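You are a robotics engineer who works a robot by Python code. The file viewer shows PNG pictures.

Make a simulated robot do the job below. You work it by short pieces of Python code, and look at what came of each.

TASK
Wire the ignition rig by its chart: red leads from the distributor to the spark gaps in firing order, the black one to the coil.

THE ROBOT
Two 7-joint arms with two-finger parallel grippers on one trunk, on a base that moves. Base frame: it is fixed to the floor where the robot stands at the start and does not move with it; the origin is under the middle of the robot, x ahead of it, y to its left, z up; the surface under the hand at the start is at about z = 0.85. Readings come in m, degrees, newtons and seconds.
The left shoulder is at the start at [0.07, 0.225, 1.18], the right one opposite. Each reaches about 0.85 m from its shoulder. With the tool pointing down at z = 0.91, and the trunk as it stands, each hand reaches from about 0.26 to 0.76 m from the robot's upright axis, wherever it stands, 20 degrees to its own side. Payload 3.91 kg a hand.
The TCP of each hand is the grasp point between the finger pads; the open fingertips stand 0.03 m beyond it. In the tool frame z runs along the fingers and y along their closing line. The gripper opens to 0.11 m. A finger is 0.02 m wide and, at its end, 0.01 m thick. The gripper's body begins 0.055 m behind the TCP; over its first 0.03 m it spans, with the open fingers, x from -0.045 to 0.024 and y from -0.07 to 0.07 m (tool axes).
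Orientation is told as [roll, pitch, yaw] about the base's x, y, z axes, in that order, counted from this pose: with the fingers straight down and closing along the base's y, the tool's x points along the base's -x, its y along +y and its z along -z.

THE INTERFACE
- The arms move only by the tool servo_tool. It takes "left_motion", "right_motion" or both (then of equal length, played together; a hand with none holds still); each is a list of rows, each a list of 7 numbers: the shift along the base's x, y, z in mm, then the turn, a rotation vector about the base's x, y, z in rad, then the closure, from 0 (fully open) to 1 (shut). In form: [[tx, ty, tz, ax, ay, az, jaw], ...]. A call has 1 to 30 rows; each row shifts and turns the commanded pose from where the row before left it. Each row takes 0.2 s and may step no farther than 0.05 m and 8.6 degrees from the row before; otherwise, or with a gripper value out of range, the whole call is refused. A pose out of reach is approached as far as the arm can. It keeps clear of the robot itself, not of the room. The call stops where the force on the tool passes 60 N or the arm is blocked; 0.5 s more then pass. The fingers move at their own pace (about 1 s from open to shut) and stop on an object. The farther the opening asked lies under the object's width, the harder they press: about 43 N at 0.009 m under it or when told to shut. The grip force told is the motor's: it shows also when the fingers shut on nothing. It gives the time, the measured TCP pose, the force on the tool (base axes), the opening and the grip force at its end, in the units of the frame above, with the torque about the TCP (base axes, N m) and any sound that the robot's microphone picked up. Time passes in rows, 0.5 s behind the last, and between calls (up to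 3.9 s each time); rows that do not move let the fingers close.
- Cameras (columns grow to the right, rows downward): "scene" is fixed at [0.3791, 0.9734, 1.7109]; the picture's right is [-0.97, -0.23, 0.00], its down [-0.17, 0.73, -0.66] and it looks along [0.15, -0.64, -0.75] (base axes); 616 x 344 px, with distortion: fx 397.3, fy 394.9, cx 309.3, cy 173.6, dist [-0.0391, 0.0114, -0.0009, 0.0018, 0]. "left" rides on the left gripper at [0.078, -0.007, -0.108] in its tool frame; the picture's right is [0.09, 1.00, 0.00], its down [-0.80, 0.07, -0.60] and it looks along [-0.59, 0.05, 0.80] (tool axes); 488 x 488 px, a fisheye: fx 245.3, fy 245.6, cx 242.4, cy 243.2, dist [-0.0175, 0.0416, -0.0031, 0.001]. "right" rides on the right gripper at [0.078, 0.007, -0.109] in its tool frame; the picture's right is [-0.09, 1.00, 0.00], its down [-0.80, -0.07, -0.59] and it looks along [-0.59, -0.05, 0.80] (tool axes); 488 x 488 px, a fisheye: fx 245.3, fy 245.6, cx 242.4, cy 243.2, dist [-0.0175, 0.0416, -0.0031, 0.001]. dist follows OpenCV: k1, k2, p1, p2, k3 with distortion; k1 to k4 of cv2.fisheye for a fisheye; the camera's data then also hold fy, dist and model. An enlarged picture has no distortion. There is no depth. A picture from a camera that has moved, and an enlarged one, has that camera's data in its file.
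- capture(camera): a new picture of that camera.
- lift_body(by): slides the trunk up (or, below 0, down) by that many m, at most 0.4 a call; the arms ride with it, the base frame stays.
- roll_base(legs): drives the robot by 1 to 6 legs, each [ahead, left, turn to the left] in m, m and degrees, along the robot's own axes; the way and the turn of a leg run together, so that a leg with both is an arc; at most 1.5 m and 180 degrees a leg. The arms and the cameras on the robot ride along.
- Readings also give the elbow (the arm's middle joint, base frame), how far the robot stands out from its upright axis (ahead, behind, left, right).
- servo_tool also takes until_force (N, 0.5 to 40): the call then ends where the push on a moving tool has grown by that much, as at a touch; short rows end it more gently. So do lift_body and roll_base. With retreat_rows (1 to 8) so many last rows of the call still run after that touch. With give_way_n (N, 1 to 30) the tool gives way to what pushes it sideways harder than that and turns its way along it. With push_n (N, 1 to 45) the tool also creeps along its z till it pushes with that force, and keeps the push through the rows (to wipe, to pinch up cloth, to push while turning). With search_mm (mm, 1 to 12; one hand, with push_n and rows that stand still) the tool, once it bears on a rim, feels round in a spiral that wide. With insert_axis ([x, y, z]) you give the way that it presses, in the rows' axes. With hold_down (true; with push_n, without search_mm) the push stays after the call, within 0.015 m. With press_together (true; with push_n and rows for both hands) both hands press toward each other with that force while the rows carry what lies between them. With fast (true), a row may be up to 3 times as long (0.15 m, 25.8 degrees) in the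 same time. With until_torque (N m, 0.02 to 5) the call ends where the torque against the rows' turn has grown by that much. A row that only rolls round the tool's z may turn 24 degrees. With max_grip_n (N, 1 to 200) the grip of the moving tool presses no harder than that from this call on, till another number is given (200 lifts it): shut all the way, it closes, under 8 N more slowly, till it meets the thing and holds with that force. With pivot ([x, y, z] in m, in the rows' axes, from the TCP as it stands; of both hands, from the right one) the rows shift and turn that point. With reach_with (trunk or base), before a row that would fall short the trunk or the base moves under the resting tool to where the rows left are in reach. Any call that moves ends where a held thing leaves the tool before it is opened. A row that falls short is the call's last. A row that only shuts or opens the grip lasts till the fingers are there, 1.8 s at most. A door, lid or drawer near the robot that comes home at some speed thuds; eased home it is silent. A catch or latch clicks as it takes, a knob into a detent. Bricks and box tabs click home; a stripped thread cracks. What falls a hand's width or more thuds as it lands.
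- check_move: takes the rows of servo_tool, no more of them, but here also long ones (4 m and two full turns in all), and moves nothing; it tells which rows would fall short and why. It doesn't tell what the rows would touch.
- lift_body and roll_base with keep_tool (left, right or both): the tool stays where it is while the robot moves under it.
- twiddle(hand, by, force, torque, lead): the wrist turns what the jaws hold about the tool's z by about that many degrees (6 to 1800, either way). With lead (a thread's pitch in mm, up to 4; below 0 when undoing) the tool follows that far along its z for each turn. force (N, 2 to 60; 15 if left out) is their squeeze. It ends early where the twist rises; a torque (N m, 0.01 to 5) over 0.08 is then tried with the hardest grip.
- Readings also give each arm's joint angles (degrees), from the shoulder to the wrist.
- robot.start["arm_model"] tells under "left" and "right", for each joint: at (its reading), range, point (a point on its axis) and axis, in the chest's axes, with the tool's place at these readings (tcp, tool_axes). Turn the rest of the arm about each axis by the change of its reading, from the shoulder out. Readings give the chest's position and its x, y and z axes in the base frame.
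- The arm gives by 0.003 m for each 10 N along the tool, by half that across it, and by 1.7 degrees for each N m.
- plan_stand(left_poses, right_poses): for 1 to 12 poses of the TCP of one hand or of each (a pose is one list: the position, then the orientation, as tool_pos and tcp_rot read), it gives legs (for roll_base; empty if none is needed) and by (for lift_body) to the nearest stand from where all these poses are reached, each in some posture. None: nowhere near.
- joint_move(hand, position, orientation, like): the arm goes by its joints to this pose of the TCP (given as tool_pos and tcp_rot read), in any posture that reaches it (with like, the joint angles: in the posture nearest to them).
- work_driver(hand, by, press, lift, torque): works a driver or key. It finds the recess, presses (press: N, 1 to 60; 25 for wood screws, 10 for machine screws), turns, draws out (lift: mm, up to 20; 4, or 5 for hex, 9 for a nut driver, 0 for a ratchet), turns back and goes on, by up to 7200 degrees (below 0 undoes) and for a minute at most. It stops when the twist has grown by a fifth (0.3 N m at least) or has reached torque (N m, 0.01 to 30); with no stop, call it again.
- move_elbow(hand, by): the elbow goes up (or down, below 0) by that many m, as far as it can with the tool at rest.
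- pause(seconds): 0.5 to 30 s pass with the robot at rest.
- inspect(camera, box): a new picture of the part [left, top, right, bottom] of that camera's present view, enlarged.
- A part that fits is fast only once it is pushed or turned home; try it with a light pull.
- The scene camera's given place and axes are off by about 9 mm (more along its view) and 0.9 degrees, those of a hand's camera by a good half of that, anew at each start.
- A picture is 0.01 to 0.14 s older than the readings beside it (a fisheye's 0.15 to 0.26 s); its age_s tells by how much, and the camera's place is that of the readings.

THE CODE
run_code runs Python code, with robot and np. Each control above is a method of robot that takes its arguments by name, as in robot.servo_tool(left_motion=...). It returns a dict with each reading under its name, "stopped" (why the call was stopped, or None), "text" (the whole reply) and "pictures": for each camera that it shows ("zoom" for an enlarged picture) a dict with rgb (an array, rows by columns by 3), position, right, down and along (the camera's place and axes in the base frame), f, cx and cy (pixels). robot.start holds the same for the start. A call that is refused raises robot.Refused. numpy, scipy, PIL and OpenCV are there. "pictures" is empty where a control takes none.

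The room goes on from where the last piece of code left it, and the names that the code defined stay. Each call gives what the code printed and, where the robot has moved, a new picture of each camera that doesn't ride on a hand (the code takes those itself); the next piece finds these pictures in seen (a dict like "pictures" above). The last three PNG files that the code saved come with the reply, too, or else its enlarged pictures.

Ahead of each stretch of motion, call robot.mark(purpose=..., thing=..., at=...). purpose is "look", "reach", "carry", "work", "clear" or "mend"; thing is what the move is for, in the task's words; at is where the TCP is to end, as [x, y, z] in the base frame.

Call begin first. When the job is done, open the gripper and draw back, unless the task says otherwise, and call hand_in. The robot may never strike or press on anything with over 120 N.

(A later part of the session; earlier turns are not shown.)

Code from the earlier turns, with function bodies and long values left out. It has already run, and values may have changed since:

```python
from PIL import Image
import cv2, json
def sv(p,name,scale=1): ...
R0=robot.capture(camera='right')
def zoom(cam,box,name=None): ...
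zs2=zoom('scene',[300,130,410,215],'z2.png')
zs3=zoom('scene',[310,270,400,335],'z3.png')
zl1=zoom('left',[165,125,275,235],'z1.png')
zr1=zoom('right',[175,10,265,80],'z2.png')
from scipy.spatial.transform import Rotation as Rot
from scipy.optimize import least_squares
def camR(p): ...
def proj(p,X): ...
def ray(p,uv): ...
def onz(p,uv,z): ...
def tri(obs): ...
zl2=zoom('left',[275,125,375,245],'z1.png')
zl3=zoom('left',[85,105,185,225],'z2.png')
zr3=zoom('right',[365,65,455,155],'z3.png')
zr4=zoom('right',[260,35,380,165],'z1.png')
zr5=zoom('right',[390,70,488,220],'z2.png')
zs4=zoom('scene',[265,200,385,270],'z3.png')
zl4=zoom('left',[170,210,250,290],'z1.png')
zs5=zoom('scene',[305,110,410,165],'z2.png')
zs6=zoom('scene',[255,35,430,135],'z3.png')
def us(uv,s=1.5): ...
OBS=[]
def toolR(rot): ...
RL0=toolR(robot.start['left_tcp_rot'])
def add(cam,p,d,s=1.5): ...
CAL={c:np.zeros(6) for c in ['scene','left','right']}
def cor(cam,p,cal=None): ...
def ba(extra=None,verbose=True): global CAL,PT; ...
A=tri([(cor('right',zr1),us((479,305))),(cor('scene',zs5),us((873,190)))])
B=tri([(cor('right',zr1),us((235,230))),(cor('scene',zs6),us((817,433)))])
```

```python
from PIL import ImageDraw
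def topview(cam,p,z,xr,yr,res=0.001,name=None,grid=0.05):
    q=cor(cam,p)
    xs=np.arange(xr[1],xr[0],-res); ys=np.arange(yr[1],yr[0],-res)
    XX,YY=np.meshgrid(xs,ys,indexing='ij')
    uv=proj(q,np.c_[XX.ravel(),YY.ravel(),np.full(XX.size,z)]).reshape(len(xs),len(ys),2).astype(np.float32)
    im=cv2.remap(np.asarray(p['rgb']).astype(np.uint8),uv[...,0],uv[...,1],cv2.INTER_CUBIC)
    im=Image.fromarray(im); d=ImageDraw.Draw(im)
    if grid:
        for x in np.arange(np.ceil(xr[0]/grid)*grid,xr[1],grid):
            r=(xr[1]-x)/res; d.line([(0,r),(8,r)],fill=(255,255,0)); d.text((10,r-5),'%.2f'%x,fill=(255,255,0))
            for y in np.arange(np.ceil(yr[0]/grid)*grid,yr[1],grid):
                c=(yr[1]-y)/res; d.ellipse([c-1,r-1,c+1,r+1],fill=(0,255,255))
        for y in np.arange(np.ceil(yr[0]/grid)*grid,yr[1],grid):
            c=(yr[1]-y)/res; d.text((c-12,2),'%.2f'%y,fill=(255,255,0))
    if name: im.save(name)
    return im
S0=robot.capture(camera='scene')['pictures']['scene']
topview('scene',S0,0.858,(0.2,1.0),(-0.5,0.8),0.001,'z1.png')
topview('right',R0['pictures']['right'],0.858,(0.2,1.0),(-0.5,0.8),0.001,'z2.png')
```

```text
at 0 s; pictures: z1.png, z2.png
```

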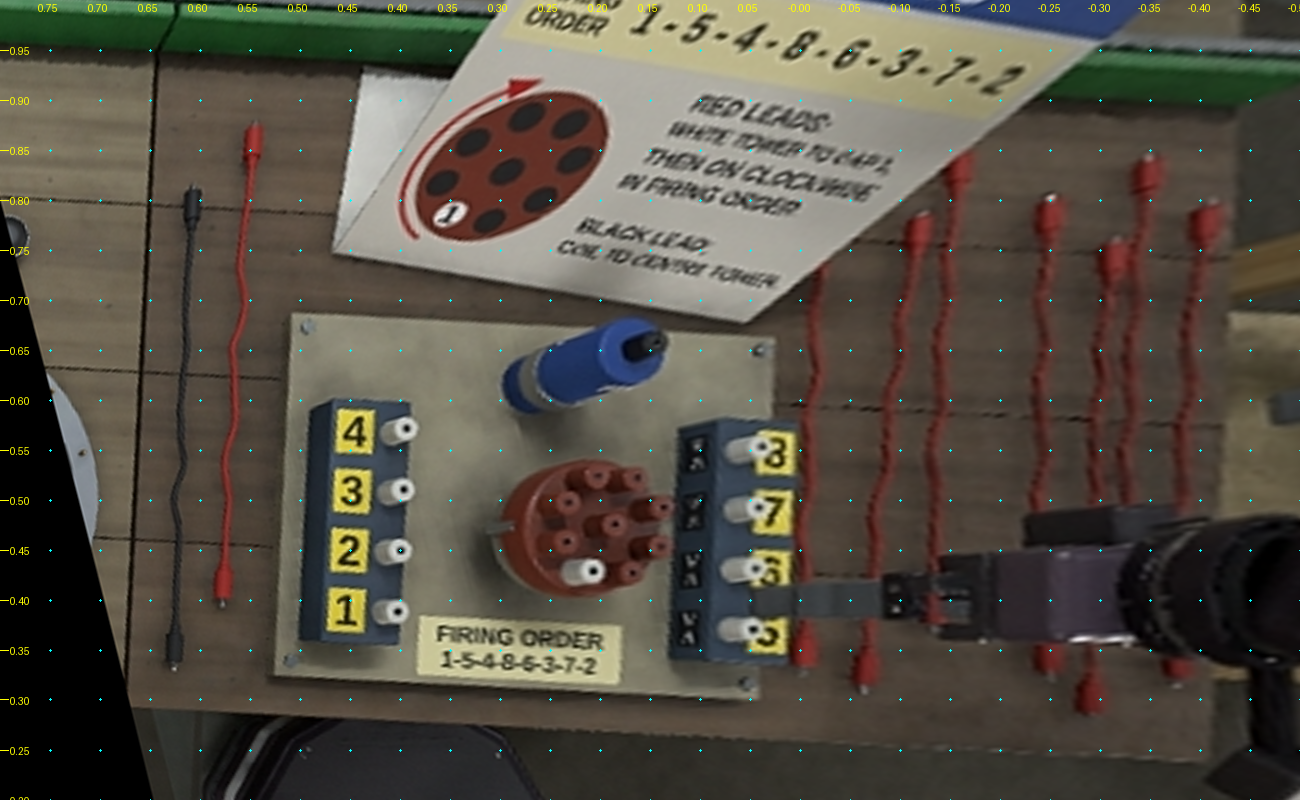

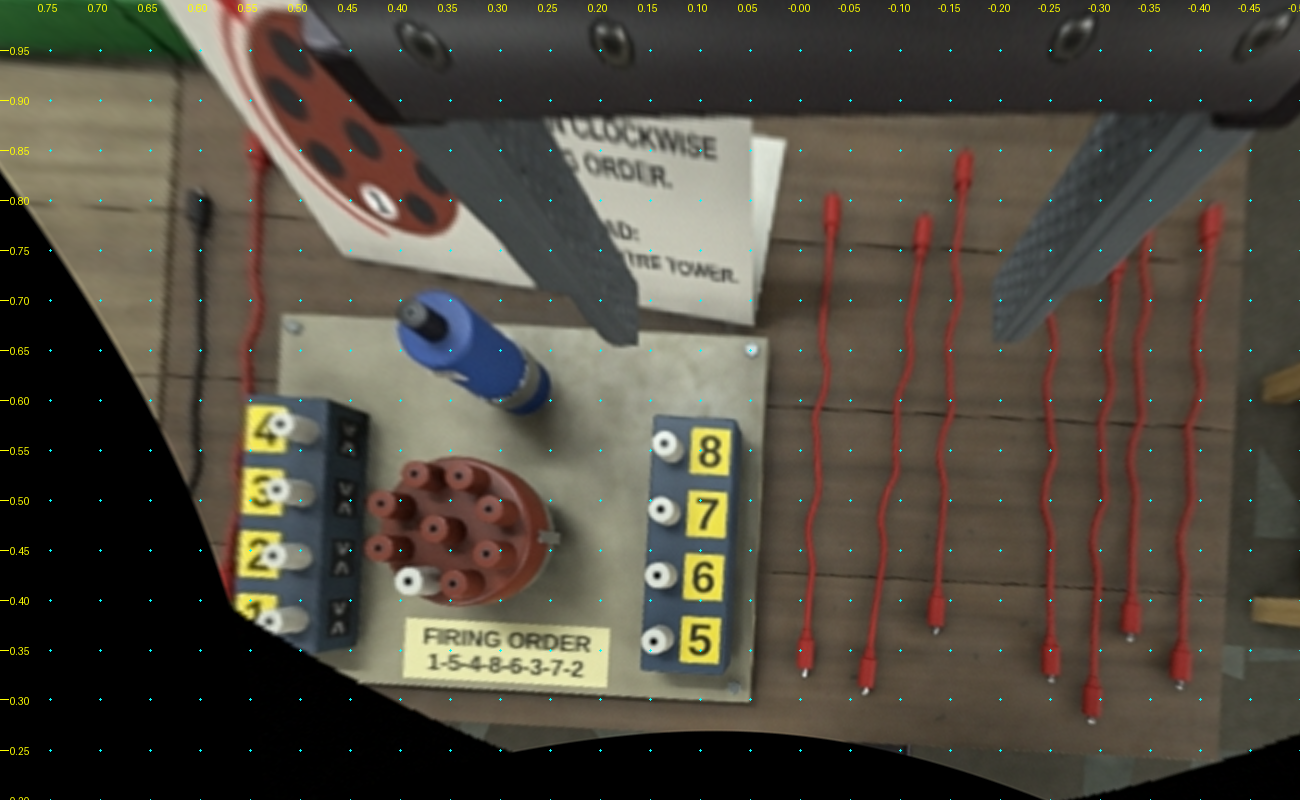

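```python
AM=robot.start['arm_model']
def skew(a): return np.array([[0,-a[2],a[1]],[a[2],0,-a[0]],[-a[1],a[0],0]])
KM={}
for h in AM:
    m=AM[h]; ax=np.array(m['axis']); ax/=np.linalg.norm(ax,axis=1)[:,None]
    KM[h]=dict(q0=np.radians(m['at']),lo=np.radians(np.array(m['range'])[:,0]),hi=np.radians(np.array(m['range'])[:,1]),pt=np.array(m['point']),ax=ax,tcp=np.array(m['tcp']),R=Rot.from_matrix(np.array(m['tool_axes']).T).as_matrix(),K=[skew(a) for a in ax])
def fk(h,q):
    m=KM[h]; R=np.eye(3); t=np.zeros(3); P=[];A=[]
    for i in range(7):
        P.append(R@m['pt'][i]+t); A.append(R@m['ax'][i])
        d=q[i]-m['q0'][i]; K=m['K'][i]; Ri=np.eye(3)+np.sin(d)*K+(1-np.cos(d))*K@K
        t=t+R@(m['pt'][i]-Ri@m['pt'][i]); R=R@Ri
    return R@m['tcp']+t, R@m['R'], np.array(P), np.array(A)
def ik(h,p,R,q,it=60,center=0.0):
    m=KM[h]; q=np.array(q,float); mid=(m['lo']+m['hi'])/2; half=(m['hi']-m['lo'])/2
    for k in range(it):
        x,Rx,P,A=fk(h,q)
        e=np.r_[p-x,0.2*cv2.Rodrigues(R@Rx.T)[0].ravel()]
        J=np.r_[np.cross(A,x-P).T,0.2*A.T]
        W=np.ones(7)
        for _ in range(2):
            Jw=J*W; Ji=Jw.T@np.linalg.inv(Jw@Jw.T+1e-4*np.eye(6))
            dq=Ji@e
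            if center and k<it-8: 
                g=-((q-mid)/half)**5*center*W; dq=dq+g-Ji@(J@g)
            blk=((q>=m['hi']-1e-6)&(dq>0))|((q<=m['lo']+1e-6)&(dq<0))
            if not blk.any(): break
            W[blk]=0
        n=np.abs(dq).max()
        if n>0.3: dq*=0.3/n
        q=np.clip(q+dq,m['lo'],m['hi'])
        if not center and np.linalg.norm(e)<2e-4: break
    x,Rx,P,A=fk(h,q)
    return q,np.linalg.norm(np.r_[p-x,0.2*cv2.Rodrigues(R@Rx.T)[0].ravel()])
for h in KM:
    print(h,[np.round(a,3) for a in fk(h,np.zeros(7))])
# side view of left gripper from the scene camera
zg=zoom('scene',[340,0,480,130],'z1.png')
zg2=zoom('scene',[400,100,616,340],'z2.png')
q=cor('scene',zg); im=Image.open('z1.png').convert('RGB'); d=ImageDraw.Draw(im)
tp=np.array(robot.start['left_tool_pos'])
for x in np.arange(-0.08,0.121,0.02):
    for z in np.arange(-0.2,0.041,0.02):
        u=proj(q,tp+RL0@np.array([x,0,z]))[0]*1.5
        c=(255,0,0) if abs(x)<1e-6 or abs(z)<1e-6 else (255,255,0)
        d.ellipse([u[0]-1.5,u[1]-1.5,u[0]+1.5,u[1]+1.5],fill=c)
im.save('z1.png')
```

```text
left [array([ 0.069,  0.225, -0.849]), array([[-1.   , -0.   ,  0.003],
       [-0.   ,  1.   ,  0.002],
       [-0.003,  0.002, -1.   ]]), array([[ 0.066,  0.153,  0.001],
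       [ 0.066,  0.223,  0.001],
       [ 0.066,  0.223, -0.089],
       [ 0.087,  0.224, -0.299],
       [ 0.068,  0.224, -0.584],
       [ 0.068,  0.224, -0.659],
       [ 0.068,  0.224, -0.714]]), array([[ 0.   , -1.   , -0.001],
       [ 1.   ,  0.   ,  0.003],
       [-0.003, -0.002,  1.   ],
       [ 0.   , -1.   , -0.002],
       [ 1.   ,  0.   ,  0.003],
       [ 0.   , -1.   , -0.002],
       [-0.003, -0.002,  1.   ]])]
right [array([ 0.069, -0.226, -0.85 ]), array([[-1.   ,  0.   ,  0.004],
       [ 0.   ,  1.   ,  0.001],
       [-0.004,  0.001, -1.   ]]), array([[ 0.066, -0.157,  0.   ],
       [ 0.066, -0.227,  0.   ],
       [ 0.066, -0.227, -0.09 ],
       [ 0.087, -0.226, -0.3  ],
       [ 0.068, -0.226, -0.585],
       [ 0.068, -0.226, -0.66 ],
       [ 0.068, -0.226, -0.715]]), array([[ 0.   , -1.   , -0.001],
       [-1.   ,  0.   , -0.003],
       [ 0.003,  0.001, -1.   ],
       [-0.   , -1.   , -0.001],
       [-1.   ,  0.   , -0.004],
       [-0.   , -1.   , -0.001],
       [ 0.004,  0.001, -1.   ]])]
at 0 s; pictures: z2.png, z1.png
```

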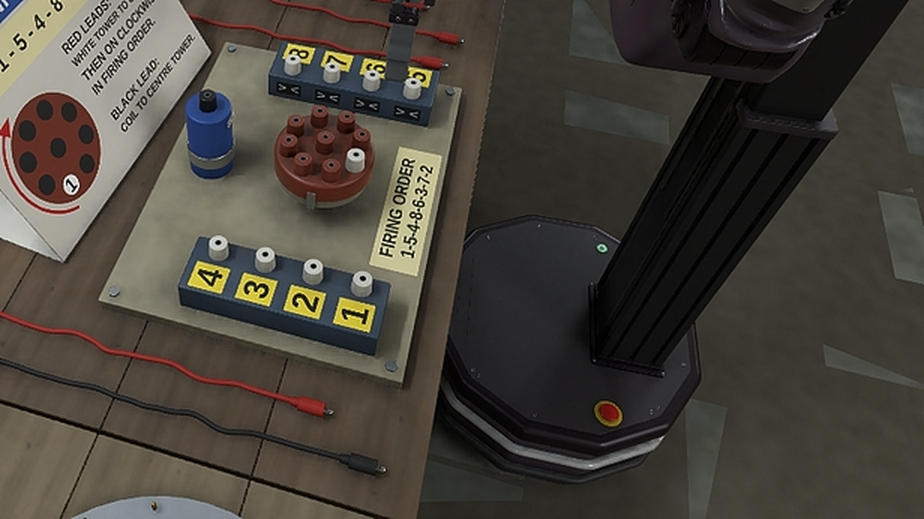

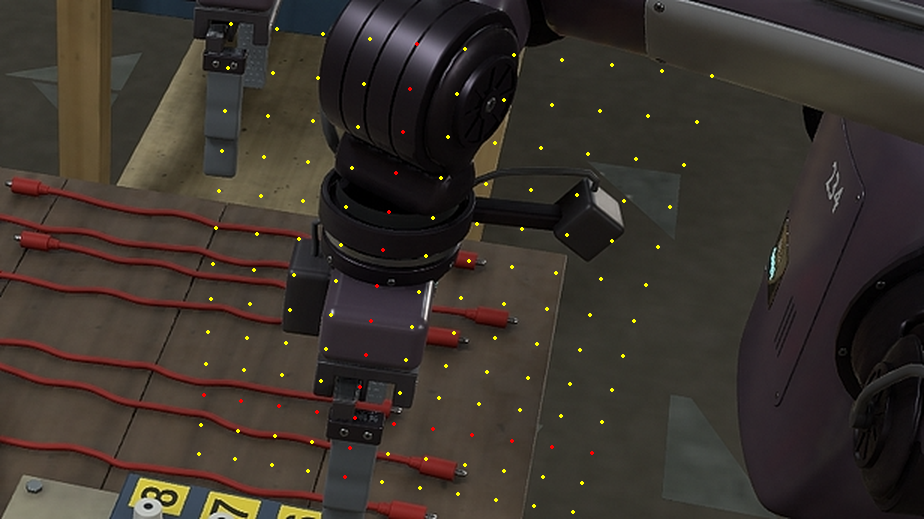

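```python
Z=np.array([0,0,1.])
def az(deg): return np.array([np.cos(np.radians(deg)),np.sin(np.radians(deg)),0])
H=0.007
def grip_geo(t):
    t=np.radians(t); a=np.array([np.cos(t),0,np.sin(t)]); up=np.array([np.sin(t),0,-np.cos(t)])
    Q=np.array([-0.01,0,0.03])+H*up; C=Q+a*H*(1/np.tan(t)-np.tan(t))/2
    return a, C+0.029*a   # axis, pin tip in tool axes
def pick_pose(tip,adeg,t):
    a=az(adeg); tr=np.radians(t)
    z=a*np.sin(tr)-Z*np.cos(tr); x=a*np.cos(tr)+Z*np.sin(tr); R=np.c_[x,np.cross(z,x),z]
    return np.array(tip)-R@grip_geo(t)[1],R
def ins_pose(tip,psi,t):
    d=az(psi); al=np.radians(90-t)
    z=d*np.sin(al)-Z*np.cos(al); x=-d*np.cos(al)-Z*np.sin(al); R=np.c_[x,np.cross(z,x),z]
    return np.array(tip)-R@grip_geo(t)[1],R
def tochest(p,R,st):  # st = x,y,heading,chest z
    Rb=Rot.from_euler('z',st[2],degrees=True).as_matrix()
    return Rb.T@(p-np.array([st[0],st[1],st[3]])),Rb.T@R
def margin(h,q): 
    m=KM[h]; return np.degrees(np.minimum(q-m['lo'],m['hi']-q))
rng=np.random.default_rng(0)
def sols(h,p,R,st,n=14,normal=True):
    pc,Rc=tochest(p,R,st); out=[]
    sg=1 if h=='left' else -1
    for i in range(n):
        q=np.radians([rng.uniform(0,90),rng.uniform(10,80),rng.uniform(-90,90),rng.uniform(40,110),rng.uniform(-40,40),rng.uniform(-40,40),rng.uniform(-150,150)])
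        q,e=ik(h,pc,Rc,q,it=45,center=0.15)
        if e<1e-3 and (not normal or q[1]<np.radians(88)): out.append(q)
    out.sort(key=lambda q:-margin(h,q).min())
    return out
def show(lbl,h,p,R,st):
    s=sols(h,p,R,st)
    if not s: print(lbl,h,'none'); return
    q=s[0]; print(lbl,h,np.round(np.degrees(q)),'m',round(margin(h,q).min()),'elbow',np.round(fk(h,q)[2][3]+[st[0],st[1],st[3]],2))
import time; t0=time.time()
for cz in [1.18,1.28,1.38]:
    st=(0,0,0,cz); print('chest',cz)
    for t in [45,55]: show('near A t%d'%t,'left',*pick_pose([0.324,-0.003,0.858],177,t),st)
    show('far A','right',*pick_pose([0.74,-0.03,0.858],-3,55),st)
    show('G1','left',*ins_pose(PT['G1'],0,50),st)
    show('T1','right',*ins_pose(PT['T1'],45,55),st)
    show('T8','left',*ins_pose(PT['T8'],0,50),st)
    show('G8','right',*ins_pose(PT['G8'],70,55),st)
print(time.time()-t0)
```

```text
chest 1.18
near A t45 left [ 100.   -7. -129.   69.  -77.   65.  151.] m 7 elbow [0.36 0.17 1.22]
near A t55 left [  86.   -5. -147.   53.   84.  109.  -68.] m 0 elbow [0.36 0.19 1.14]
far A right [ 63.  18. -79.  73. -20. -58. -82.] m 41 elbow [ 0.33 -0.3   1.05]
G1 left [-46.  49.  67. 131. -76. -15.  89.] m 8 elbow [-0.06  0.46  1.05]
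T1 right [ 99. -21. -88.  75. -69. -18. 139.] m 2 elbow [ 0.34 -0.1   1.23]
T8 left [  11.   -7.   15.  132.    7. -102.  -23.] m 12 elbow [0.14 0.19 0.89]
G8 right [ 89.  18. -87.  87. -58.  -0.  88.] m 26 elbow [ 0.36 -0.3   1.18]
chest 1.28
near A t45 left [  85.  -13. -135.   53.  -77.   62.  144.] m 7 elbow [0.35 0.14 1.24]
near A t55 left none
far A right [  51.   11.  -79.   59.    3.  -50. -101.] m 34 elbow [ 0.3  -0.27  1.1 ]
G1 left [-40.  35.  50. 124. -65. -26.  66.] m 19 elbow [-0.08  0.41  1.09]
T1 right [ 69. -19. -81.  72. -65. -45. 116.] m 4 elbow [ 0.33 -0.11  1.19]
T8 left [  5.  61.  -6. 124. -64. -43. 106.] m 20 elbow [0.1  0.49 1.14]
G8 right [ 72.  17. -82.  81. -54. -10.  75.] m 30 elbow [ 0.35 -0.3   1.19]
chest 1.38
near A t45 left none
near A t55 left [  39.  -20.   11.   16.  -30. -114.   47.] m 1 elbow [0.26 0.12 1.17]
far A right [ 49.  -4. -88.  27.   8. -33. -94.] m 19 elbow [ 0.29 -0.19  1.18]
G1 left [-34.  22.  39. 112. -52. -29.  41.] m 32 elbow [-0.07  0.35  1.15]
T1 right [ 40. -15. -73.  70. -32. -61.  68.] m 8 elbow [ 0.26 -0.13  1.17]
T8 left [-13.  20.  11. 115. -40. -56.  44.] m 29 elbow [0.02 0.33 1.1 ]
G8 right [ 61.  14. -84.  71. -45. -12.  62.] m 37 elbow [ 0.33 -0.28  1.24]
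9.341142416000366
at 0 s; pictures: none, as the robot has not moved
```

```python
def Rx_(a): c,s=np.cos(a),np.sin(a); o=np.ones_like(a); z=0*a; return np.stack([np.stack([o,z,z],-1),np.stack([z,c,-s],-1),np.stack([z,s,c],-1)],-2)
def Ry_(a): c,s=np.cos(a),np.sin(a); o=np.ones_like(a); z=0*a; return np.stack([np.stack([c,z,s],-1),np.stack([z,o,z],-1),np.stack([-s,z,c],-1)],-2)
def Rz_(a): c,s=np.cos(a),np.sin(a); o=np.ones_like(a); z=0*a; return np.stack([np.stack([c,-s,z],-1),np.stack([s,c,z],-1),np.stack([z,z,o],-1)],-2)
G7=np.radians(np.arange(-171,172,3.)); G6=np.radians(np.arange(-115,115.1,5.))
_M=Rz_(-G7)[:,None]@Ry_(G6)[None]
_q4=np.radians(np.linspace(8,150,400)); _vx=0.02-0.02*np.cos(_q4)+0.3*np.sin(_q4); _vz=0.285+0.02*np.sin(_q4)+0.3*np.cos(_q4); _d=np.hypot(_vx,_vz)
def aik(h,p,R,both=False):
    s=1 if h=='left' else -1; S=np.array([0.066,0.225*s,0]); W6=p-0.19*R[:,2]; B=R@np.diag([-1.,1,-1])
    R5=B@_M; v=S-(W6+0.075*R5[...,2]); d=np.linalg.norm(v,axis=-1)
    g=(v*R5[...,0]).sum(-1)-np.interp(d,_d[::-1],_vx[::-1]); ok=(d<_d.max())&(d>_d.min())
    i,j=np.nonzero((g[:,:-1]*g[:,1:]<0)&ok[:,:-1]&ok[:,1:])
    if len(i)==0: return np.zeros((0,7)),np.zeros((0,3,3))
    q7=G7[i]; q6=G6[j]+(G6[1]-G6[0])*g[i,j]/(g[i,j]-g[i,j+1])
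    R5=B@Rz_(-q7)@Ry_(q6); W5=W6+0.075*R5[...,2]; v=S-W5; d=np.linalg.norm(v,axis=-1); q4=np.interp(d,_d[::-1],_q4[::-1])
    a5=np.arctan2((v*R5[...,1]).sum(-1),(v*R5[...,2]).sum(-1)); F=R5@Rx_(-a5); U=F@Ry_(q4)
    a2=np.arcsin(np.clip(-U[:,1,2],-1,1)); a1=np.arctan2(U[:,0,2],U[:,2,2]); a3=np.arctan2(U[:,1,0],U[:,1,1])
    Q=np.c_[-a1,s*a2,s*a3,q4,s*a5,q6,q7]; E=W5+F@np.array([0.02,0,0.285]); P=np.stack([E,W5,np.tile(W6,(len(E),1))],1)
    if both:
        Q2=Q.copy(); w=lambda a:(a+np.pi)%(2*np.pi)-np.pi
        Q2[:,0]=w(Q[:,0]+np.pi); Q2[:,1]=np.pi-Q[:,1]; Q2[:,2]=w(Q[:,2]+np.pi); Q=np.r_[Q,Q2]; P=np.r_[P,P]
    m=KM[h]; k=((Q>=m['lo'])&(Q<=m['hi'])).all(1)
    return Q[k],P[k]
def marg(h,Q): m=KM[h]; return np.degrees(np.minimum(Q-m['lo'],m['hi']-Q)).min(-1)
for h in ['left','right']:
    p,R=tochest(*pick_pose([0.74,0.2*(1 if h=='left' else -1),0.858],-3,55),(0,0,0,1.2)); Q,P=aik(h,p,R)
    print(h,len(Q),max(np.linalg.norm(fk(h,q)[0]-p) for q in Q), max(np.abs(fk(h,q)[1]-R).max() for q in Q))
for t in [30,40,50]:
  for cz in [1.1,1.2,1.3,1.4]:
    row=[]
    for y in np.arange(0.6,-0.31,-0.1):
        p,R=tochest(*pick_pose([0.32,y,0.858],178,t),(0,0,0,cz)); Q,P=aik('left',p,R,True)
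        row.append('%3d'%marg('left',Q).max() if len(Q) else '  -')
    print('t',t,'cz',cz,' '.join(row))
print(np.round(np.arange(0.6,-0.31,-0.1),1))
```

```text
left 55 0.003630370130307061 0.0028478402442060347
right 57 0.0033057750258464235 1.9972603411450374
t 30 cz 1.1  18  13   6   4   9  10   7   9   -   -
t 30 cz 1.2  12   8   8   5  12  10   7   7   -   -
t 30 cz 1.3  10  10  10   9  13  16  12   4   -   -
t 30 cz 1.4  23  16  18  16  19  19  16   -   -   -
t 40 cz 1.1  16  11   9   4   5  13  10   7   -   -
t 40 cz 1.2  10   8  10   4   8  14  11   2   -   -
t 40 cz 1.3   3  13  16   7  12  13  14   -   -   -
t 40 cz 1.4   -  12  12  13  12  12   5   -   -   -
t 50 cz 1.1  13  11  12   4   -   6  12   7   -   -
t 50 cz 1.2   4  12  12   6   2   7  10   2   -   -
t 50 cz 1.3   3   -   8   6   3   5   -   -   -   -
t 50 cz 1.4   -  11   -   -   -   -   4   -   -   -
[ 0.6  0.5  0.4  0.3  0.2  0.1  0.  -0.1 -0.2 -0.3]
at 0 s; pictures: none, as the robot has not moved
```

```python
_aik=aik
import inspect as _ins
def aik(h,p,R,both=False):
    s=1 if h=='left' else -1; S=np.array([0.066,0.225*s,0]); W6=p-0.19*R[:,2]; B=R@np.diag([-1.,1,-1])
    R5=B@_M; v=S-(W6+0.075*R5[...,2]); d=np.linalg.norm(v,axis=-1)
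    g=(v*R5[...,0]).sum(-1)-np.interp(d,_d[::-1],_vx[::-1]); ok=(d<_d.max())&(d>_d.min())
    i,j=np.nonzero((g[:,:-1]*g[:,1:]<0)&ok[:,:-1]&ok[:,1:])
    q7=G7[i]; q6=G6[j]+(G6[1]-G6[0])*g[i,j]/(g[i,j]-g[i,j+1])
    i,j=np.nonzero((g[:-1]*g[1:]<0)&ok[:-1]&ok[1:])
    q6=np.r_[q6,G6[j]]; q7=np.r_[q7,G7[i]+(G7[1]-G7[0])*g[i,j]/(g[i,j]-g[i+1,j])]
    if len(q7)==0: return np.zeros((0,7)),np.zeros((0,3,3))
    R5=B@Rz_(-q7)@Ry_(q6); W5=W6+0.075*R5[...,2]; v=S-W5; d=np.linalg.norm(v,axis=-1); q4=np.interp(d,_d[::-1],_q4[::-1])
    a5=np.arctan2((v*R5[...,1]).sum(-1),(v*R5[...,2]).sum(-1)); F=R5@Rx_(-a5); U=F@Ry_(q4)
    a2=np.arcsin(np.clip(-U[:,1,2],-1,1)); a1=np.arctan2(U[:,0,2],U[:,2,2]); a3=np.arctan2(U[:,1,0],U[:,1,1])
    Q=np.c_[-a1,s*a2,s*a3,q4,s*a5,q6,s*q7]; E=W5+F@np.array([0.02,0,0.285]); P=np.stack([E,W5,np.tile(W6,(len(E),1))],1)
    if both:
        Q2=Q.copy(); w=lambda a:(a+np.pi)%(2*np.pi)-np.pi
        Q2[:,0]=w(Q[:,0]+np.pi); Q2[:,1]=np.pi-Q[:,1]; Q2[:,2]=w(Q[:,2]+np.pi); Q=np.r_[Q,Q2]; P=np.r_[P,P]
    m=KM[h]; k=((Q>=m['lo'])&(Q<=m['hi'])).all(1)
    return Q[k],P[k]
def fam(lbl,h,p,R,st,n=8):
    Q,P=aik(h,*tochest(p,R,st),True); print(lbl,h,len(Q))
    if not len(Q): return
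    m=marg(h,Q); o=np.argsort(-m); sel=[]
    for i in o:
        if all(np.abs(Q[i]-Q[j]).max()>np.radians(35) for j in sel): sel.append(i)
    Rb=Rot.from_euler('z',st[2],degrees=True).as_matrix()
    for i in sel[:n]: print('   ',np.round(np.degrees(Q[i])).astype(int),'m',int(m[i]),'elbow',np.round(Rb@P[i,0]+[st[0],st[1],st[3]],2))
for st in [(0,0,0,1.3),(0,0.1,0,1.3),(0,0.1,0,1.38)]:
    print(st)
    fam('nearA','left',*pick_pose([0.324,-0.003,0.858],177,40),st)
    fam('G1','left',*ins_pose(PT['G1'],-30,40),st,4)
    fam('farA','right',*pick_pose([0.74,-0.03,0.858],-3,55),st,4)
    fam('T1','right',*ins_pose(PT['T1'],45,55),st,4)
CUR={h:(np.array(robot.start[h+'_tool_pos']),toolR(robot.start[h+'_tcp_rot'])) for h in ['left','right']}
def longrows(start,wps,jaw=0.5,n=6):
    rows=[]; p,R=start
    for p2,R2 in wps:
        rv=Rot.from_matrix(R2@R.T).as_rotvec()
        rows+=[list((p2-p)*1000/n)+list(rv/n)+[jaw]]*n; p,R=p2,R2
    return rows
p,R=pick_pose([0.324,-0.003,0.858],177,40)
r=robot.check_move(left_motion=longrows(CUR['left'],[(p+[0,0,0.08],R),(p,R),(p+[0,0,0.08],R),ins_pose(PT['G1']+[0,0,0.05],-30,40)]))
print(r)
```

```text
(0, 0, 0, 1.3)
nearA left 14
    [  85  -10 -132   60  -68   53  153] m 13 elbow [0.36 0.16 1.26]
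G1 left 58
    [  5 113 -69 110  24  21  78] m 34 elbow [0.06 0.51 1.4 ]
    [  74  113 -113  110  -11   22   60] m 33 elbow [-0.03  0.51  1.32]
    [-32 122 -51 108  49  14  90] m 25 elbow [0.15 0.49 1.42]
    [-45  44  48 106 -61   9  36] m 20 elbow [-0.07  0.45  1.15]
farA right 63
    [ 56  10 -90  55  -2 -47 -87] m 33 elbow [ 0.32 -0.26  1.14]
    [  42    6  -65   54   14  -45 -123] m 29 elbow [ 0.27 -0.24  1.08]
    [  71    6 -115   54  -18  -43  -51] m 28 elbow [ 0.35 -0.24  1.2 ]
    [  31   -6  -39   52   26  -35 -158] m 13 elbow [ 0.23 -0.18  1.05]
T1 right 57
    [ 63 -18 -78  72 -62 -50 109] m 5 elbow [ 0.32 -0.11  1.18]
    [ 40 -19 -61  76 -47 -71  72] m 4 elbow [ 0.25 -0.11  1.09]
    [ 28 -20 -59  80 -16 -77  36] m 2 elbow [ 0.21 -0.11  1.06]
(0, 0.1, 0, 1.3)
nearA left 0
G1 left 44
    [-42  34  42 122 -60  -5  40] m 21 elbow [-0.09  0.5   1.11]
    [-36 126 -43 123  46   0  84] m 20 elbow [0.18 0.58 1.43]
    [ -1 113 -61 125  23   5  74] m 19 elbow [0.08 0.61 1.4 ]
    [  81  113 -121  125  -10    6   60] m 18 elbow [-0.04  0.61  1.31]
farA right 63
    [ 57  25 -90  65  -2 -42 -87] m 48 elbow [ 0.3  -0.24  1.15]
    [  37   20  -59   65    8  -41 -123] m 42 elbow [ 0.25 -0.21  1.08]
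    [  76   19 -122   65  -12  -39  -51] m 25 elbow [ 0.34 -0.21  1.22]
    [  25    5  -30   65   16  -36 -159] m 13 elbow [ 0.21 -0.14  1.03]
T1 right 90
    [ 81   0 -95  96 -60 -35 131] m 22 elbow [ 0.36 -0.1   1.25]
    [ 31  -7 -51  94 -69 -75  82] m 15 elbow [ 0.23 -0.07  1.05]
    [ 16  -9 -50 101 -22 -82  30] m 14 elbow [ 0.16 -0.06  1.02]
    [ 13 -10 -56 101  15 -83  -3] m 12 elbow [ 0.14 -0.06  1.02]
(0, 0.1, 0, 1.38)
nearA left 0
G1 left 38
    [-31  99 -37 113  26   4  69] m 30 elbow [0.1  0.62 1.4 ]
    [  8  96 -72 113  19   5  65] m 30 elbow [0.07 0.63 1.39]
    [  45   96 -106  114   15    6   63] m 30 elbow [0.05 0.63 1.38]
    [-37  27  33 110 -57  -7  24] m 26 elbow [-0.08  0.47  1.16]
farA right 62
    [ 51  15 -94  45   5 -33 -87] m 37 elbow [ 0.3  -0.18  1.19]
    [  37   11  -61   44   13  -28 -123] m 33 elbow [ 0.25 -0.16  1.15]
    [  65   10 -126   45   -4  -33  -51] m 21 elbow [ 0.33 -0.16  1.24]
    [  28   -1  -28   44   16  -20 -159] m 13 elbow [ 0.22 -0.11  1.12]
T1 right 82
    [ 49   4 -79  90 -48 -55  92] m 26 elbow [ 0.29 -0.12  1.18]
    [ 26   1 -61  92 -32 -67  54] m 23 elbow [ 0.21 -0.11  1.12]
    [  79   -3 -108   91  -44  -35  127] m 20 elbow [ 0.36 -0.09  1.32]
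    [ 14  -4 -56  94  -4 -71  18] m 19 elbow [ 0.15 -0.09  1.09]
{'stopped': None, 'text': 'left hand would fall short: row 3, 4, 5, 6, 7, 8, 9, 10, 11, 12, 13, 14, 15, 16, 17, 18, 19 (row 3: joint 2, 5 at its end (1 is at the shoulder); short by 0.033 m and 4.0 degrees; another posture of the arm reaches the last pose; with reach_with the robot looks for a place from which the rows are in reach)', 'left hand would fall short': 'row 3, 4, 5, 6, 7, 8, 9, 10, 11, 12, 13, 14, 15, 16, 17, 18, 19 (row 3: joint 2, 5 at its end (1 is at the shoulder); short by 0.033 m and 4.0 degrees; another posture of the arm reaches the last pose; with reach_with the robot looks for a place from which the rows are in reach)', 'pictures': {}}
at 0 s; pictures: scene
```

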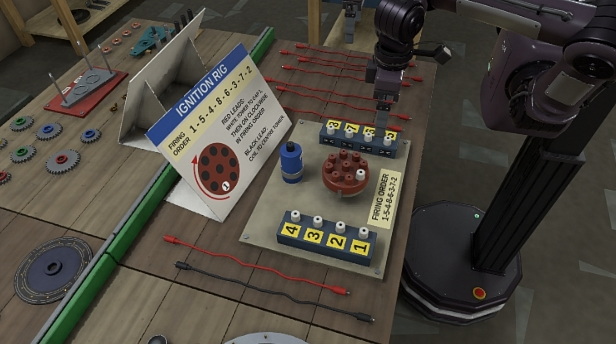

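```python
def best(h,p,R,st):
    Q,P=aik(h,*tochest(p,R,st),True)
    return (marg(h,Q).max(),len(Q)) if len(Q) else (-1,0)
for hd in [0,-10,-20]:
  for cz in [1.22,1.26,1.3,1.34]:
    row=[]
    for by in [-0.15,-0.1,-0.05,0,0.05,0.1,0.15]:
        st=(0,by,hd,cz)
        a=best('left',*pick_pose([0.324,-0.003,0.858],177,40),st); b=best('right',*pick_pose([0.76,-0.03,0.858],-3,55),st)
        row.append('%3d/%2d/%3d'%(a[0],a[1],b[0]))
    print(hd,cz,' '.join(row))
zr7=zoom('right',[225,185,325,285],'z1.png')
zs9=zoom('scene',[225,50,315,140],'z2.png')
zs10=zoom('scene',[130,110,240,230],'z3.png')
```

```text
0 1.22  12/ 8/  4  14/11/ 17  14/12/ 27  13/11/ 36   9/14/ 44   0/ 5/ 51  -1/ 0/ 58
0 1.26  11/ 9/ -1  14/12/ 13  14/12/ 24  15/13/ 33   6/11/ 41  -1/ 0/ 48  -1/ 0/ 55
0 1.3  11/10/ -1  14/12/  3  14/13/ 19  13/14/ 29   3/13/ 37  -1/ 0/ 45  -1/ 0/ 51
0 1.34  11/12/ -1  13/12/ -1  13/13/  9   9/14/ 23   0/ 2/ 32  -1/ 0/ 40  -1/ 0/ 46
-10 1.22  10/ 6/ -1  14/ 9/ -1  11/ 9/  9  10/ 8/ 19   7/10/ 27   8/14/ 34   7/16/ 41
-10 1.26  13/ 8/ -1  15/ 9/ -1  13/11/  2  10/10/ 15  10/12/ 24  10/14/ 31   4/14/ 38
-10 1.3  14/10/ -1  16/11/ -1  16/13/ -1  13/12/  7  13/12/ 19  12/12/ 27   1/ 5/ 33
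-10 1.34  15/11/ -1  17/13/ -1  18/15/ -1  16/14/ -1  16/14/ -1   8/14/ 19  -1/ 0/ 27
-20 1.22  10/13/ -1  12/ 9/ -1   7/ 7/ -1   6/ 5/ -1   4/ 8/  8   6/ 9/ 16   8/13/ 23
-20 1.26  10/10/ -1  14/ 8/ -1  11/ 8/ -1   8/ 7/ -1   7/ 8/  1   7/12/ 11   7/15/ 18
-20 1.3  14/13/ -1  16/11/ -1  13/11/ -1  10/10/ -1  10/ 8/ -1  10/14/ -1  10/14/  9
-20 1.34  17/16/ -1  19/15/ -1  16/13/ -1  13/13/ -1  13/11/ -1  13/14/ -1  13/15/ -1
at 0 s; pictures: z1.png, z2.png, z3.png
```

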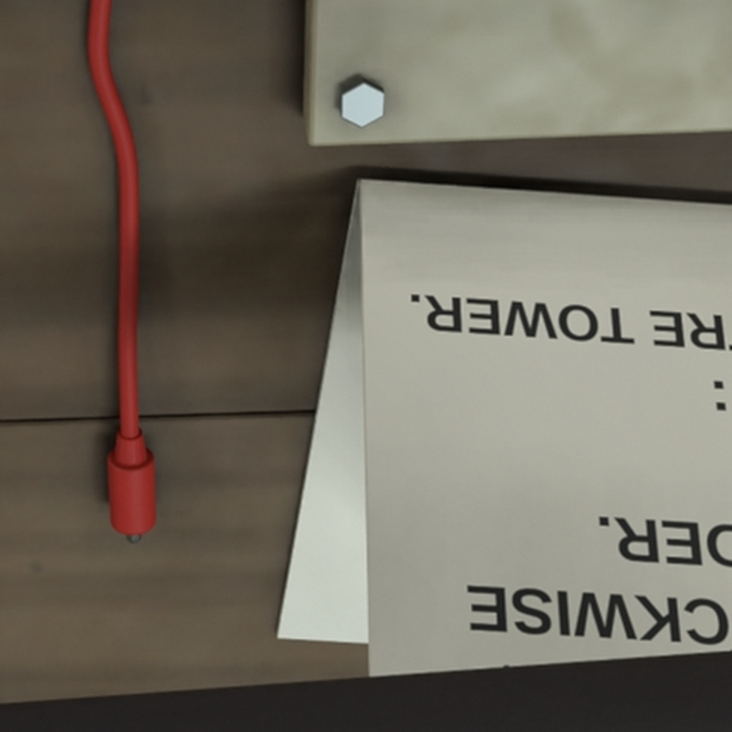

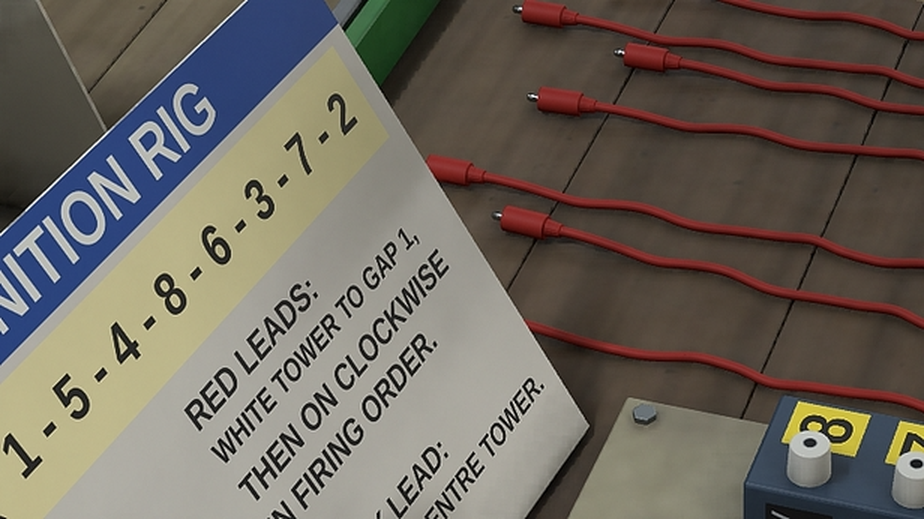

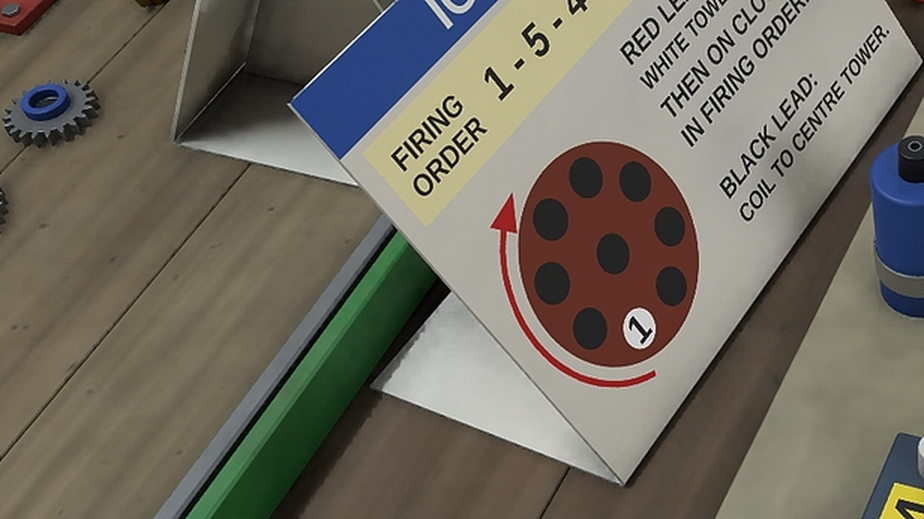

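```python
print('block R near-outer top',tri([(cor('right',zr4),us((184,86))),(cor('scene',zs5),us((838,218)))]))
print('block R far-outer top',tri([(cor('right',zr4),us((146,727))),(cor('scene',zs5),us((186,94)))]))
print('block L near-outer top',tri([(cor('left',zl2),us((556,82))),(cor('scene',zs4),us((803,434)))]))
print('board corner',tri([(cor('right',zr7),us((312,143))),(cor('scene',zs9),us((628,398)))]))
print('chart corner',tri([(cor('right',zr7),us((360,180))),(cor('scene',zs9),us((590,427)))]))
st=(0,0,0,1.27)
tipA=np.array([0.3245,-0.003,0.858])
for dz,t in [(0.17,20),(0.17,40),(0.1,40),(0.05,40),(0,40)]:
    p,R=pick_pose(tipA+[0,0,dz],177,t); fam('dz %.2f t %d'%(dz,t),'left',p,R,st,3)
pw,Rw=pick_pose([0.72,-0.22,1.02],-3,55); fam('wait','right',pw,Rw,st,3)
def jpath(h,q0,q1,cz):
    for s in np.linspace(0,1,9):
        x,R,P,A=fk(h,np.radians(np.array(q0)*(1-s)+np.array(q1)*s)); print(round(s,2),np.round(x+[0,0,cz],2),np.round(R[:,2],2),np.round(P[3]+[0,0,cz],2))
```

```text
block R near-outer top [0.33762004 0.07048776 0.90734274]
block R far-outer top [0.56466963 0.05960873 0.90624148]
block L near-outer top [0.3594459  0.50719691 0.90679901]
board corner [0.65938995 0.03433665 0.86492416]
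chart corner [0.67853655 0.04953715 0.85272092]
dz 0.17 t 20 left 9
    [ 137   -3 -138  105  -24   54 -162] m 8 elbow [0.28 0.2  1.48]
    [ 106   11 -102   97  -83   34  171] m 1 elbow [0.35 0.26 1.35]
dz 0.17 t 40 left 14
    [ 115   -2 -125   83  -70   68  162] m 10 elbow [0.34 0.2  1.39]
    [ 127   -5 -142   91  -21   76 -165] m 4 elbow [0.31 0.18 1.44]
dz 0.10 t 40 left 12
    [ 104   -3 -126   78  -71   60  160] m 12 elbow [0.36 0.19 1.33]
    [ 118   -9 -145   87  -22   70 -168] m 1 elbow [0.34 0.17 1.39]
dz 0.05 t 40 left 11
    [  98   -5 -128   73  -68   57  159] m 13 elbow [0.36 0.18 1.3 ]
dz 0.00 t 40 left 13
    [  90   -8 -131   66  -68   54  156] m 15 elbow [0.36 0.17 1.26]
wait right 71
    [ 82  50 -92  95 -35 -42 -63] m 49 elbow [ 0.27 -0.44  1.24]
    [ 49  45 -50  95 -35 -52 -90] m 49 elbow [ 0.24 -0.43  1.13]
    [  29   28  -22   96  -23  -60 -126] m 46 elbow [ 0.21 -0.36  1.04]
at 0 s; pictures: none, as the robot has not moved
```

```python
jpath('left',robot.start['left_joint angles'],[111,-2,-125,81,-70,65,161],1.27)
print()
jpath('right',robot.start['right_joint angles'],[70,48,-78,95,-36,-46,-72],1.27)
def torot(R): return [float(v) for v in Rot.from_matrix(R@np.diag([-1.,1,-1])).as_euler('xyz',degrees=True)]
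print(torot(Rw),torot(pick_pose(tipA,175,40)[1]))
```

```text
0.0 [0.38 0.31 1.29] [ 0.01  0.   -1.  ] [0.09 0.39 1.52]
0.12 [0.37 0.38 1.27] [ 0.11 -0.35 -0.93] [0.05 0.46 1.45]
0.25 [0.38 0.39 1.21] [ 0.15 -0.66 -0.73] [0.04 0.51 1.36]
0.38 [0.4  0.34 1.15] [ 0.05 -0.87 -0.49] [0.09 0.52 1.27]
0.5 [0.43 0.23 1.12] [-0.17 -0.94 -0.3 ] [0.16 0.5  1.22]
0.62 [0.42 0.11 1.1 ] [-0.44 -0.86 -0.25] [0.25 0.45 1.21]
0.75 [0.39 0.02 1.09] [-0.67 -0.65 -0.35] [0.32 0.38 1.24]
0.88 [ 0.36 -0.02  1.06] [-0.75 -0.34 -0.56] [0.36 0.29 1.3 ]
1.0 [ 0.37 -0.01  1.03] [-0.64  0.03 -0.77] [0.35 0.2  1.37]

0.0 [ 0.5  -0.01  1.3 ] [ 0.01  0.   -1.  ] [ 0.25 -0.17  1.5 ]
0.12 [ 0.53 -0.02  1.24] [ 0.02  0.03 -1.  ] [ 0.28 -0.2   1.48]
0.25 [ 0.56 -0.02  1.18] [ 0.08  0.1  -0.99] [ 0.31 -0.24  1.44]
0.38 [ 0.58 -0.01  1.13] [ 0.17  0.21 -0.96] [ 0.33 -0.28  1.4 ]
0.5 [ 0.61 -0.01  1.1 ] [ 0.29  0.31 -0.9 ] [ 0.34 -0.31  1.35]
0.62 [ 0.63 -0.03  1.08] [ 0.44  0.35 -0.82] [ 0.34 -0.34  1.31]
0.75 [ 0.66 -0.06  1.06] [ 0.6   0.32 -0.73] [ 0.33 -0.38  1.26]
0.88 [ 0.67 -0.12  1.04] [ 0.74  0.19 -0.65] [ 0.3  -0.41  1.23]
1.0 [ 0.67 -0.2   1.03] [ 0.81 -0.03 -0.58] [ 0.27 -0.44  1.2 ]
[0.0, 54.999999999999986, 177.0] [-3.975693351829396e-16, 40.00000000000001, -5.000000000000003]
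at 0 s; pictures: none, as the robot has not moved
```

```python
LAST=robot.start
def upd(r,verbose=True):
    global LAST
    LAST=r
    for h in ['left','right']:
        if h+'_tool_pos' in r: CUR[h]=(np.array(r[h+'_tool_pos']),toolR(r[h+'_tcp_rot']))
    if verbose: brief(r)
    return r
def brief(r,hs=('left','right')):
    if r.get('stopped'): print('STOPPED:',r['stopped'])
    for h in hs:
        if h+'_tool_pos' in r: print(h[0],r[h+'_tool_pos'],r[h+'_tcp_rot'],'F',r[h+'_wrist_force'],'gap',r[h+'_finger_gap'],r[h+'_grip_force'],'q',np.round(r[h+'_joint angles']).astype(int).tolist())
    std={'stopped','text','clock','pictures','trunk travel left (down, up)','robot x, y, heading','stands out','chest position','chest axes'}
    for k,v in r.items():
        if k not in std and not any(k==h+s for h in('left','right') for s in('_tool_pos','_tcp_rot','_wrist_force','_torque','_finger_gap','_grip_force','_joint angles','_elbow')): print('  *',k,v)
    print('  t',r.get('clock'),'base',r.get('robot x, y, heading'),'chest',r.get('chest position'))
def L(v): return [round(float(a),4) for a in v]
robot.mark(purpose='reach',thing='red lead for gap 1',at=L(pw))
r=upd(robot.lift_body(by=0.09))
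r=upd(robot.joint_move(hand='right',position=L(pw),orientation=torot(Rw),like=[66,48,-72,95,-36,-47,-75]))
p,R=pick_pose(tipA+[0,0,0.14],175,40)
robot.mark(purpose='reach',thing='red lead for gap 1, near plug',at=L(p-[0,0,0.14]))
r=upd(robot.joint_move(hand='left',position=L(p),orientation=torot(R),like=[111,-2,-126,81,-69,65,161]))
print(r['text'])
sv(robot.capture(camera='left')['pictures']['left'],'l.png',2); sv(robot.capture(camera='right')['pictures']['right'],'r.png',2)
```

```text
l [0.3932, 0.3171, 1.2837] [-0.1, 0.2, 0.0] F [-0.1, 0.3, -0.7] gap 0.11 0.0 q [-2, 144, 24, 107, -84, 56, 124]
r [0.5117, -0.0044, 1.2914] [-0.1, 0.2, 0.0] F [0.3, -0.4, 0.2] gap 0.1101 0.1 q [145, -8, -132, 62, -84, 69, 142]
  t 1.6 base [-0.0016, -0.0003, 0.2] chest [0.0054, 0.0016, 1.2698]
l [0.3935, 0.3158, 1.2856] [0.0, 0.1, 0.0] F [0.1, -0.4, -0.6] gap 0.11 0.2 q [-2, 145, 23, 107, -84, 57, 124]
r [0.674, -0.2177, 1.0385] [-0.5, 55.0, 176.5] F [-0.1, 0.1, 0.9] gap 0.1101 0.0 q [65, 50, -71, 97, -36, -47, -74]
  t 7.1 base [-0.0016, -0.0003, 0.2] chest [0.0047, 0.0008, 1.27]
l [0.3674, -0.0059, 1.0194] [0.2, 40.2, -5.0] F [0.8, -0.5, 0.9] gap 0.11 0.0 q [109, -2, -123, 82, -74, 62, 159]
r [0.6748, -0.2199, 1.0381] [-0.6, 55.0, 176.4] F [-0.2, -0.3, 0.6] gap 0.1101 0.1 q [65, 50, -71, 97, -36, -47, -74]
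  t 13.6 base [-0.0016, -0.0003, 0.2] chest [0.0059, -0.0015, 1.2717]
clock: 13.6
left_tool_pos: [0.3674, -0.0059, 1.0194]
left_tcp_rot: [0.2, 40.2, -5.0]
left_wrist_force: [0.8, -0.5, 0.9]
left_torque: [-0.01, -0.02, 0.0]
left_finger_gap: 0.11
left_grip_force: 0.0
left_joint angles: [109.4, -1.7, -122.9, 82.1, -73.7, 62.1, 159.1]
left_elbow: [0.3561, 0.1981, 1.3597]
right_tool_pos: [0.6748, -0.2199, 1.0381]
right_tcp_rot: [-0.6, 55.0, 176.4]
right_wrist_force: [-0.2, -0.3, 0.6]
right_torque: [-0.01, 0.0, 0.01]
right_finger_gap: 0.1101
right_grip_force: 0.1
right_joint angles: [65.2, 50.5, -71.3, 97.2, -36.0, -47.1, -74.0]
right_elbow: [0.2598, -0.4428, 1.1918]
trunk travel left (down, up): [-0.765, 0.175]
robot x, y, heading: [-0.0016, -0.0003, 0.2]
stands out: [0.708, 0.265, 0.287, 0.522]
chest position: [0.0059, -0.0015, 1.2717]
chest axes: [[1.0, 0.0, -0.0046], [0.0, 1.0, 0.0014], [0.0046, -0.0014, 1.0]]
at 14 s; pictures: scene, l.png, r.png
```

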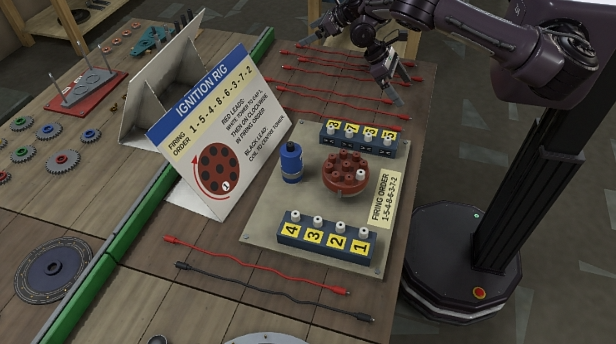

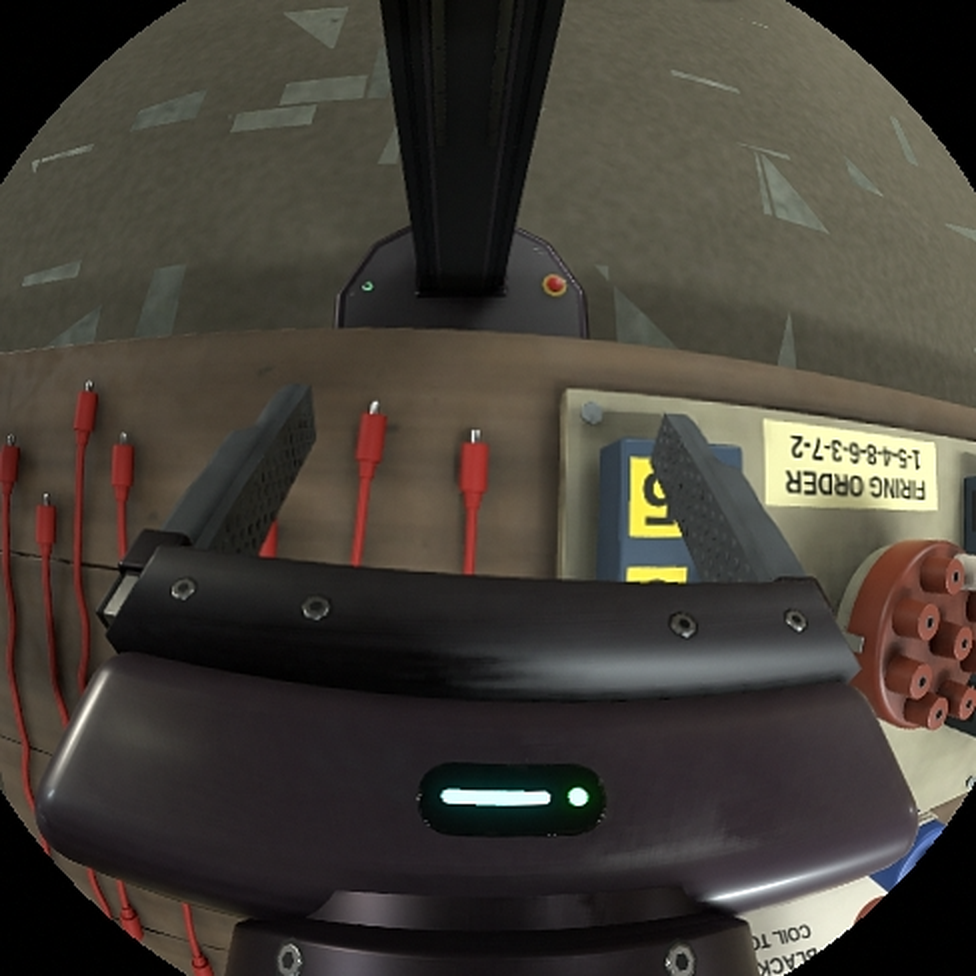

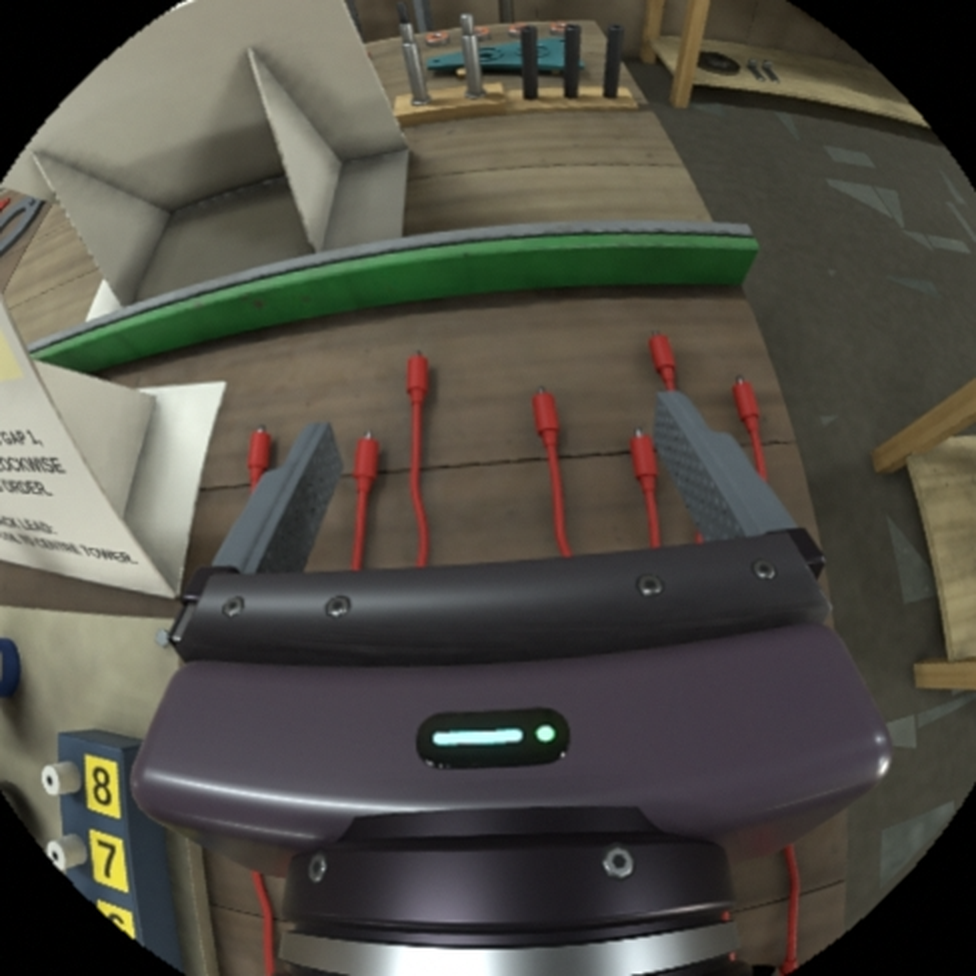

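```python
def zat(cam,X,size,pic=None,name=None,marks=None,s=1.5):
    pic=pic or robot.capture(camera=cam)['pictures'][cam]
    u=proj(cor(cam,pic),X)[0]; Hh,Ww=pic['rgb'].shape[:2]
    w=size; hh=size*Hh/Ww
    x0=np.clip(u[0]-w/2,0,Ww-w); y0=np.clip(u[1]-hh/2,0,Hh-hh)
    z=zoom(cam,[x0,y0,x0+w,y0+hh])
    if name: draw(cam,z,name,marks,s)
    return z
def draw(cam,z,name,marks=None,s=1.5):
    im=Image.fromarray(np.asarray(z['rgb']).astype(np.uint8)); im=im.resize((int(im.width*s),int(im.height*s)),Image.LANCZOS); d=ImageDraw.Draw(im)
    q=cor(cam,z)
    for k,X in (marks or {}).items():
        if (np.array(X)-q['position'])@q['along']<=0: continue
        u=(proj(q,X)[0]+.5)*s-.5
        if 0<=u[0]<im.width and 0<=u[1]<im.height:
            d.ellipse([u[0]-1.5,u[1]-1.5,u[0]+1.5,u[1]+1.5],fill=(0,255,0)); d.text((u[0]+8,u[1]-14),k,fill=(0,255,0))
    im.save(name); return im
a1=zat('left',PT['T3'],90,name='z1.png',marks=PT)
a2=zat('left',[0.335,-0.035,0.858],85,name='z2.png',marks=dict(A=A,B=B))
a3=zat('right',(PT['G7']+PT['G8'])/2,85,name='z3.png',marks=PT)
```

```text
at 14 s; pictures: z1.png, z2.png, z3.png
```

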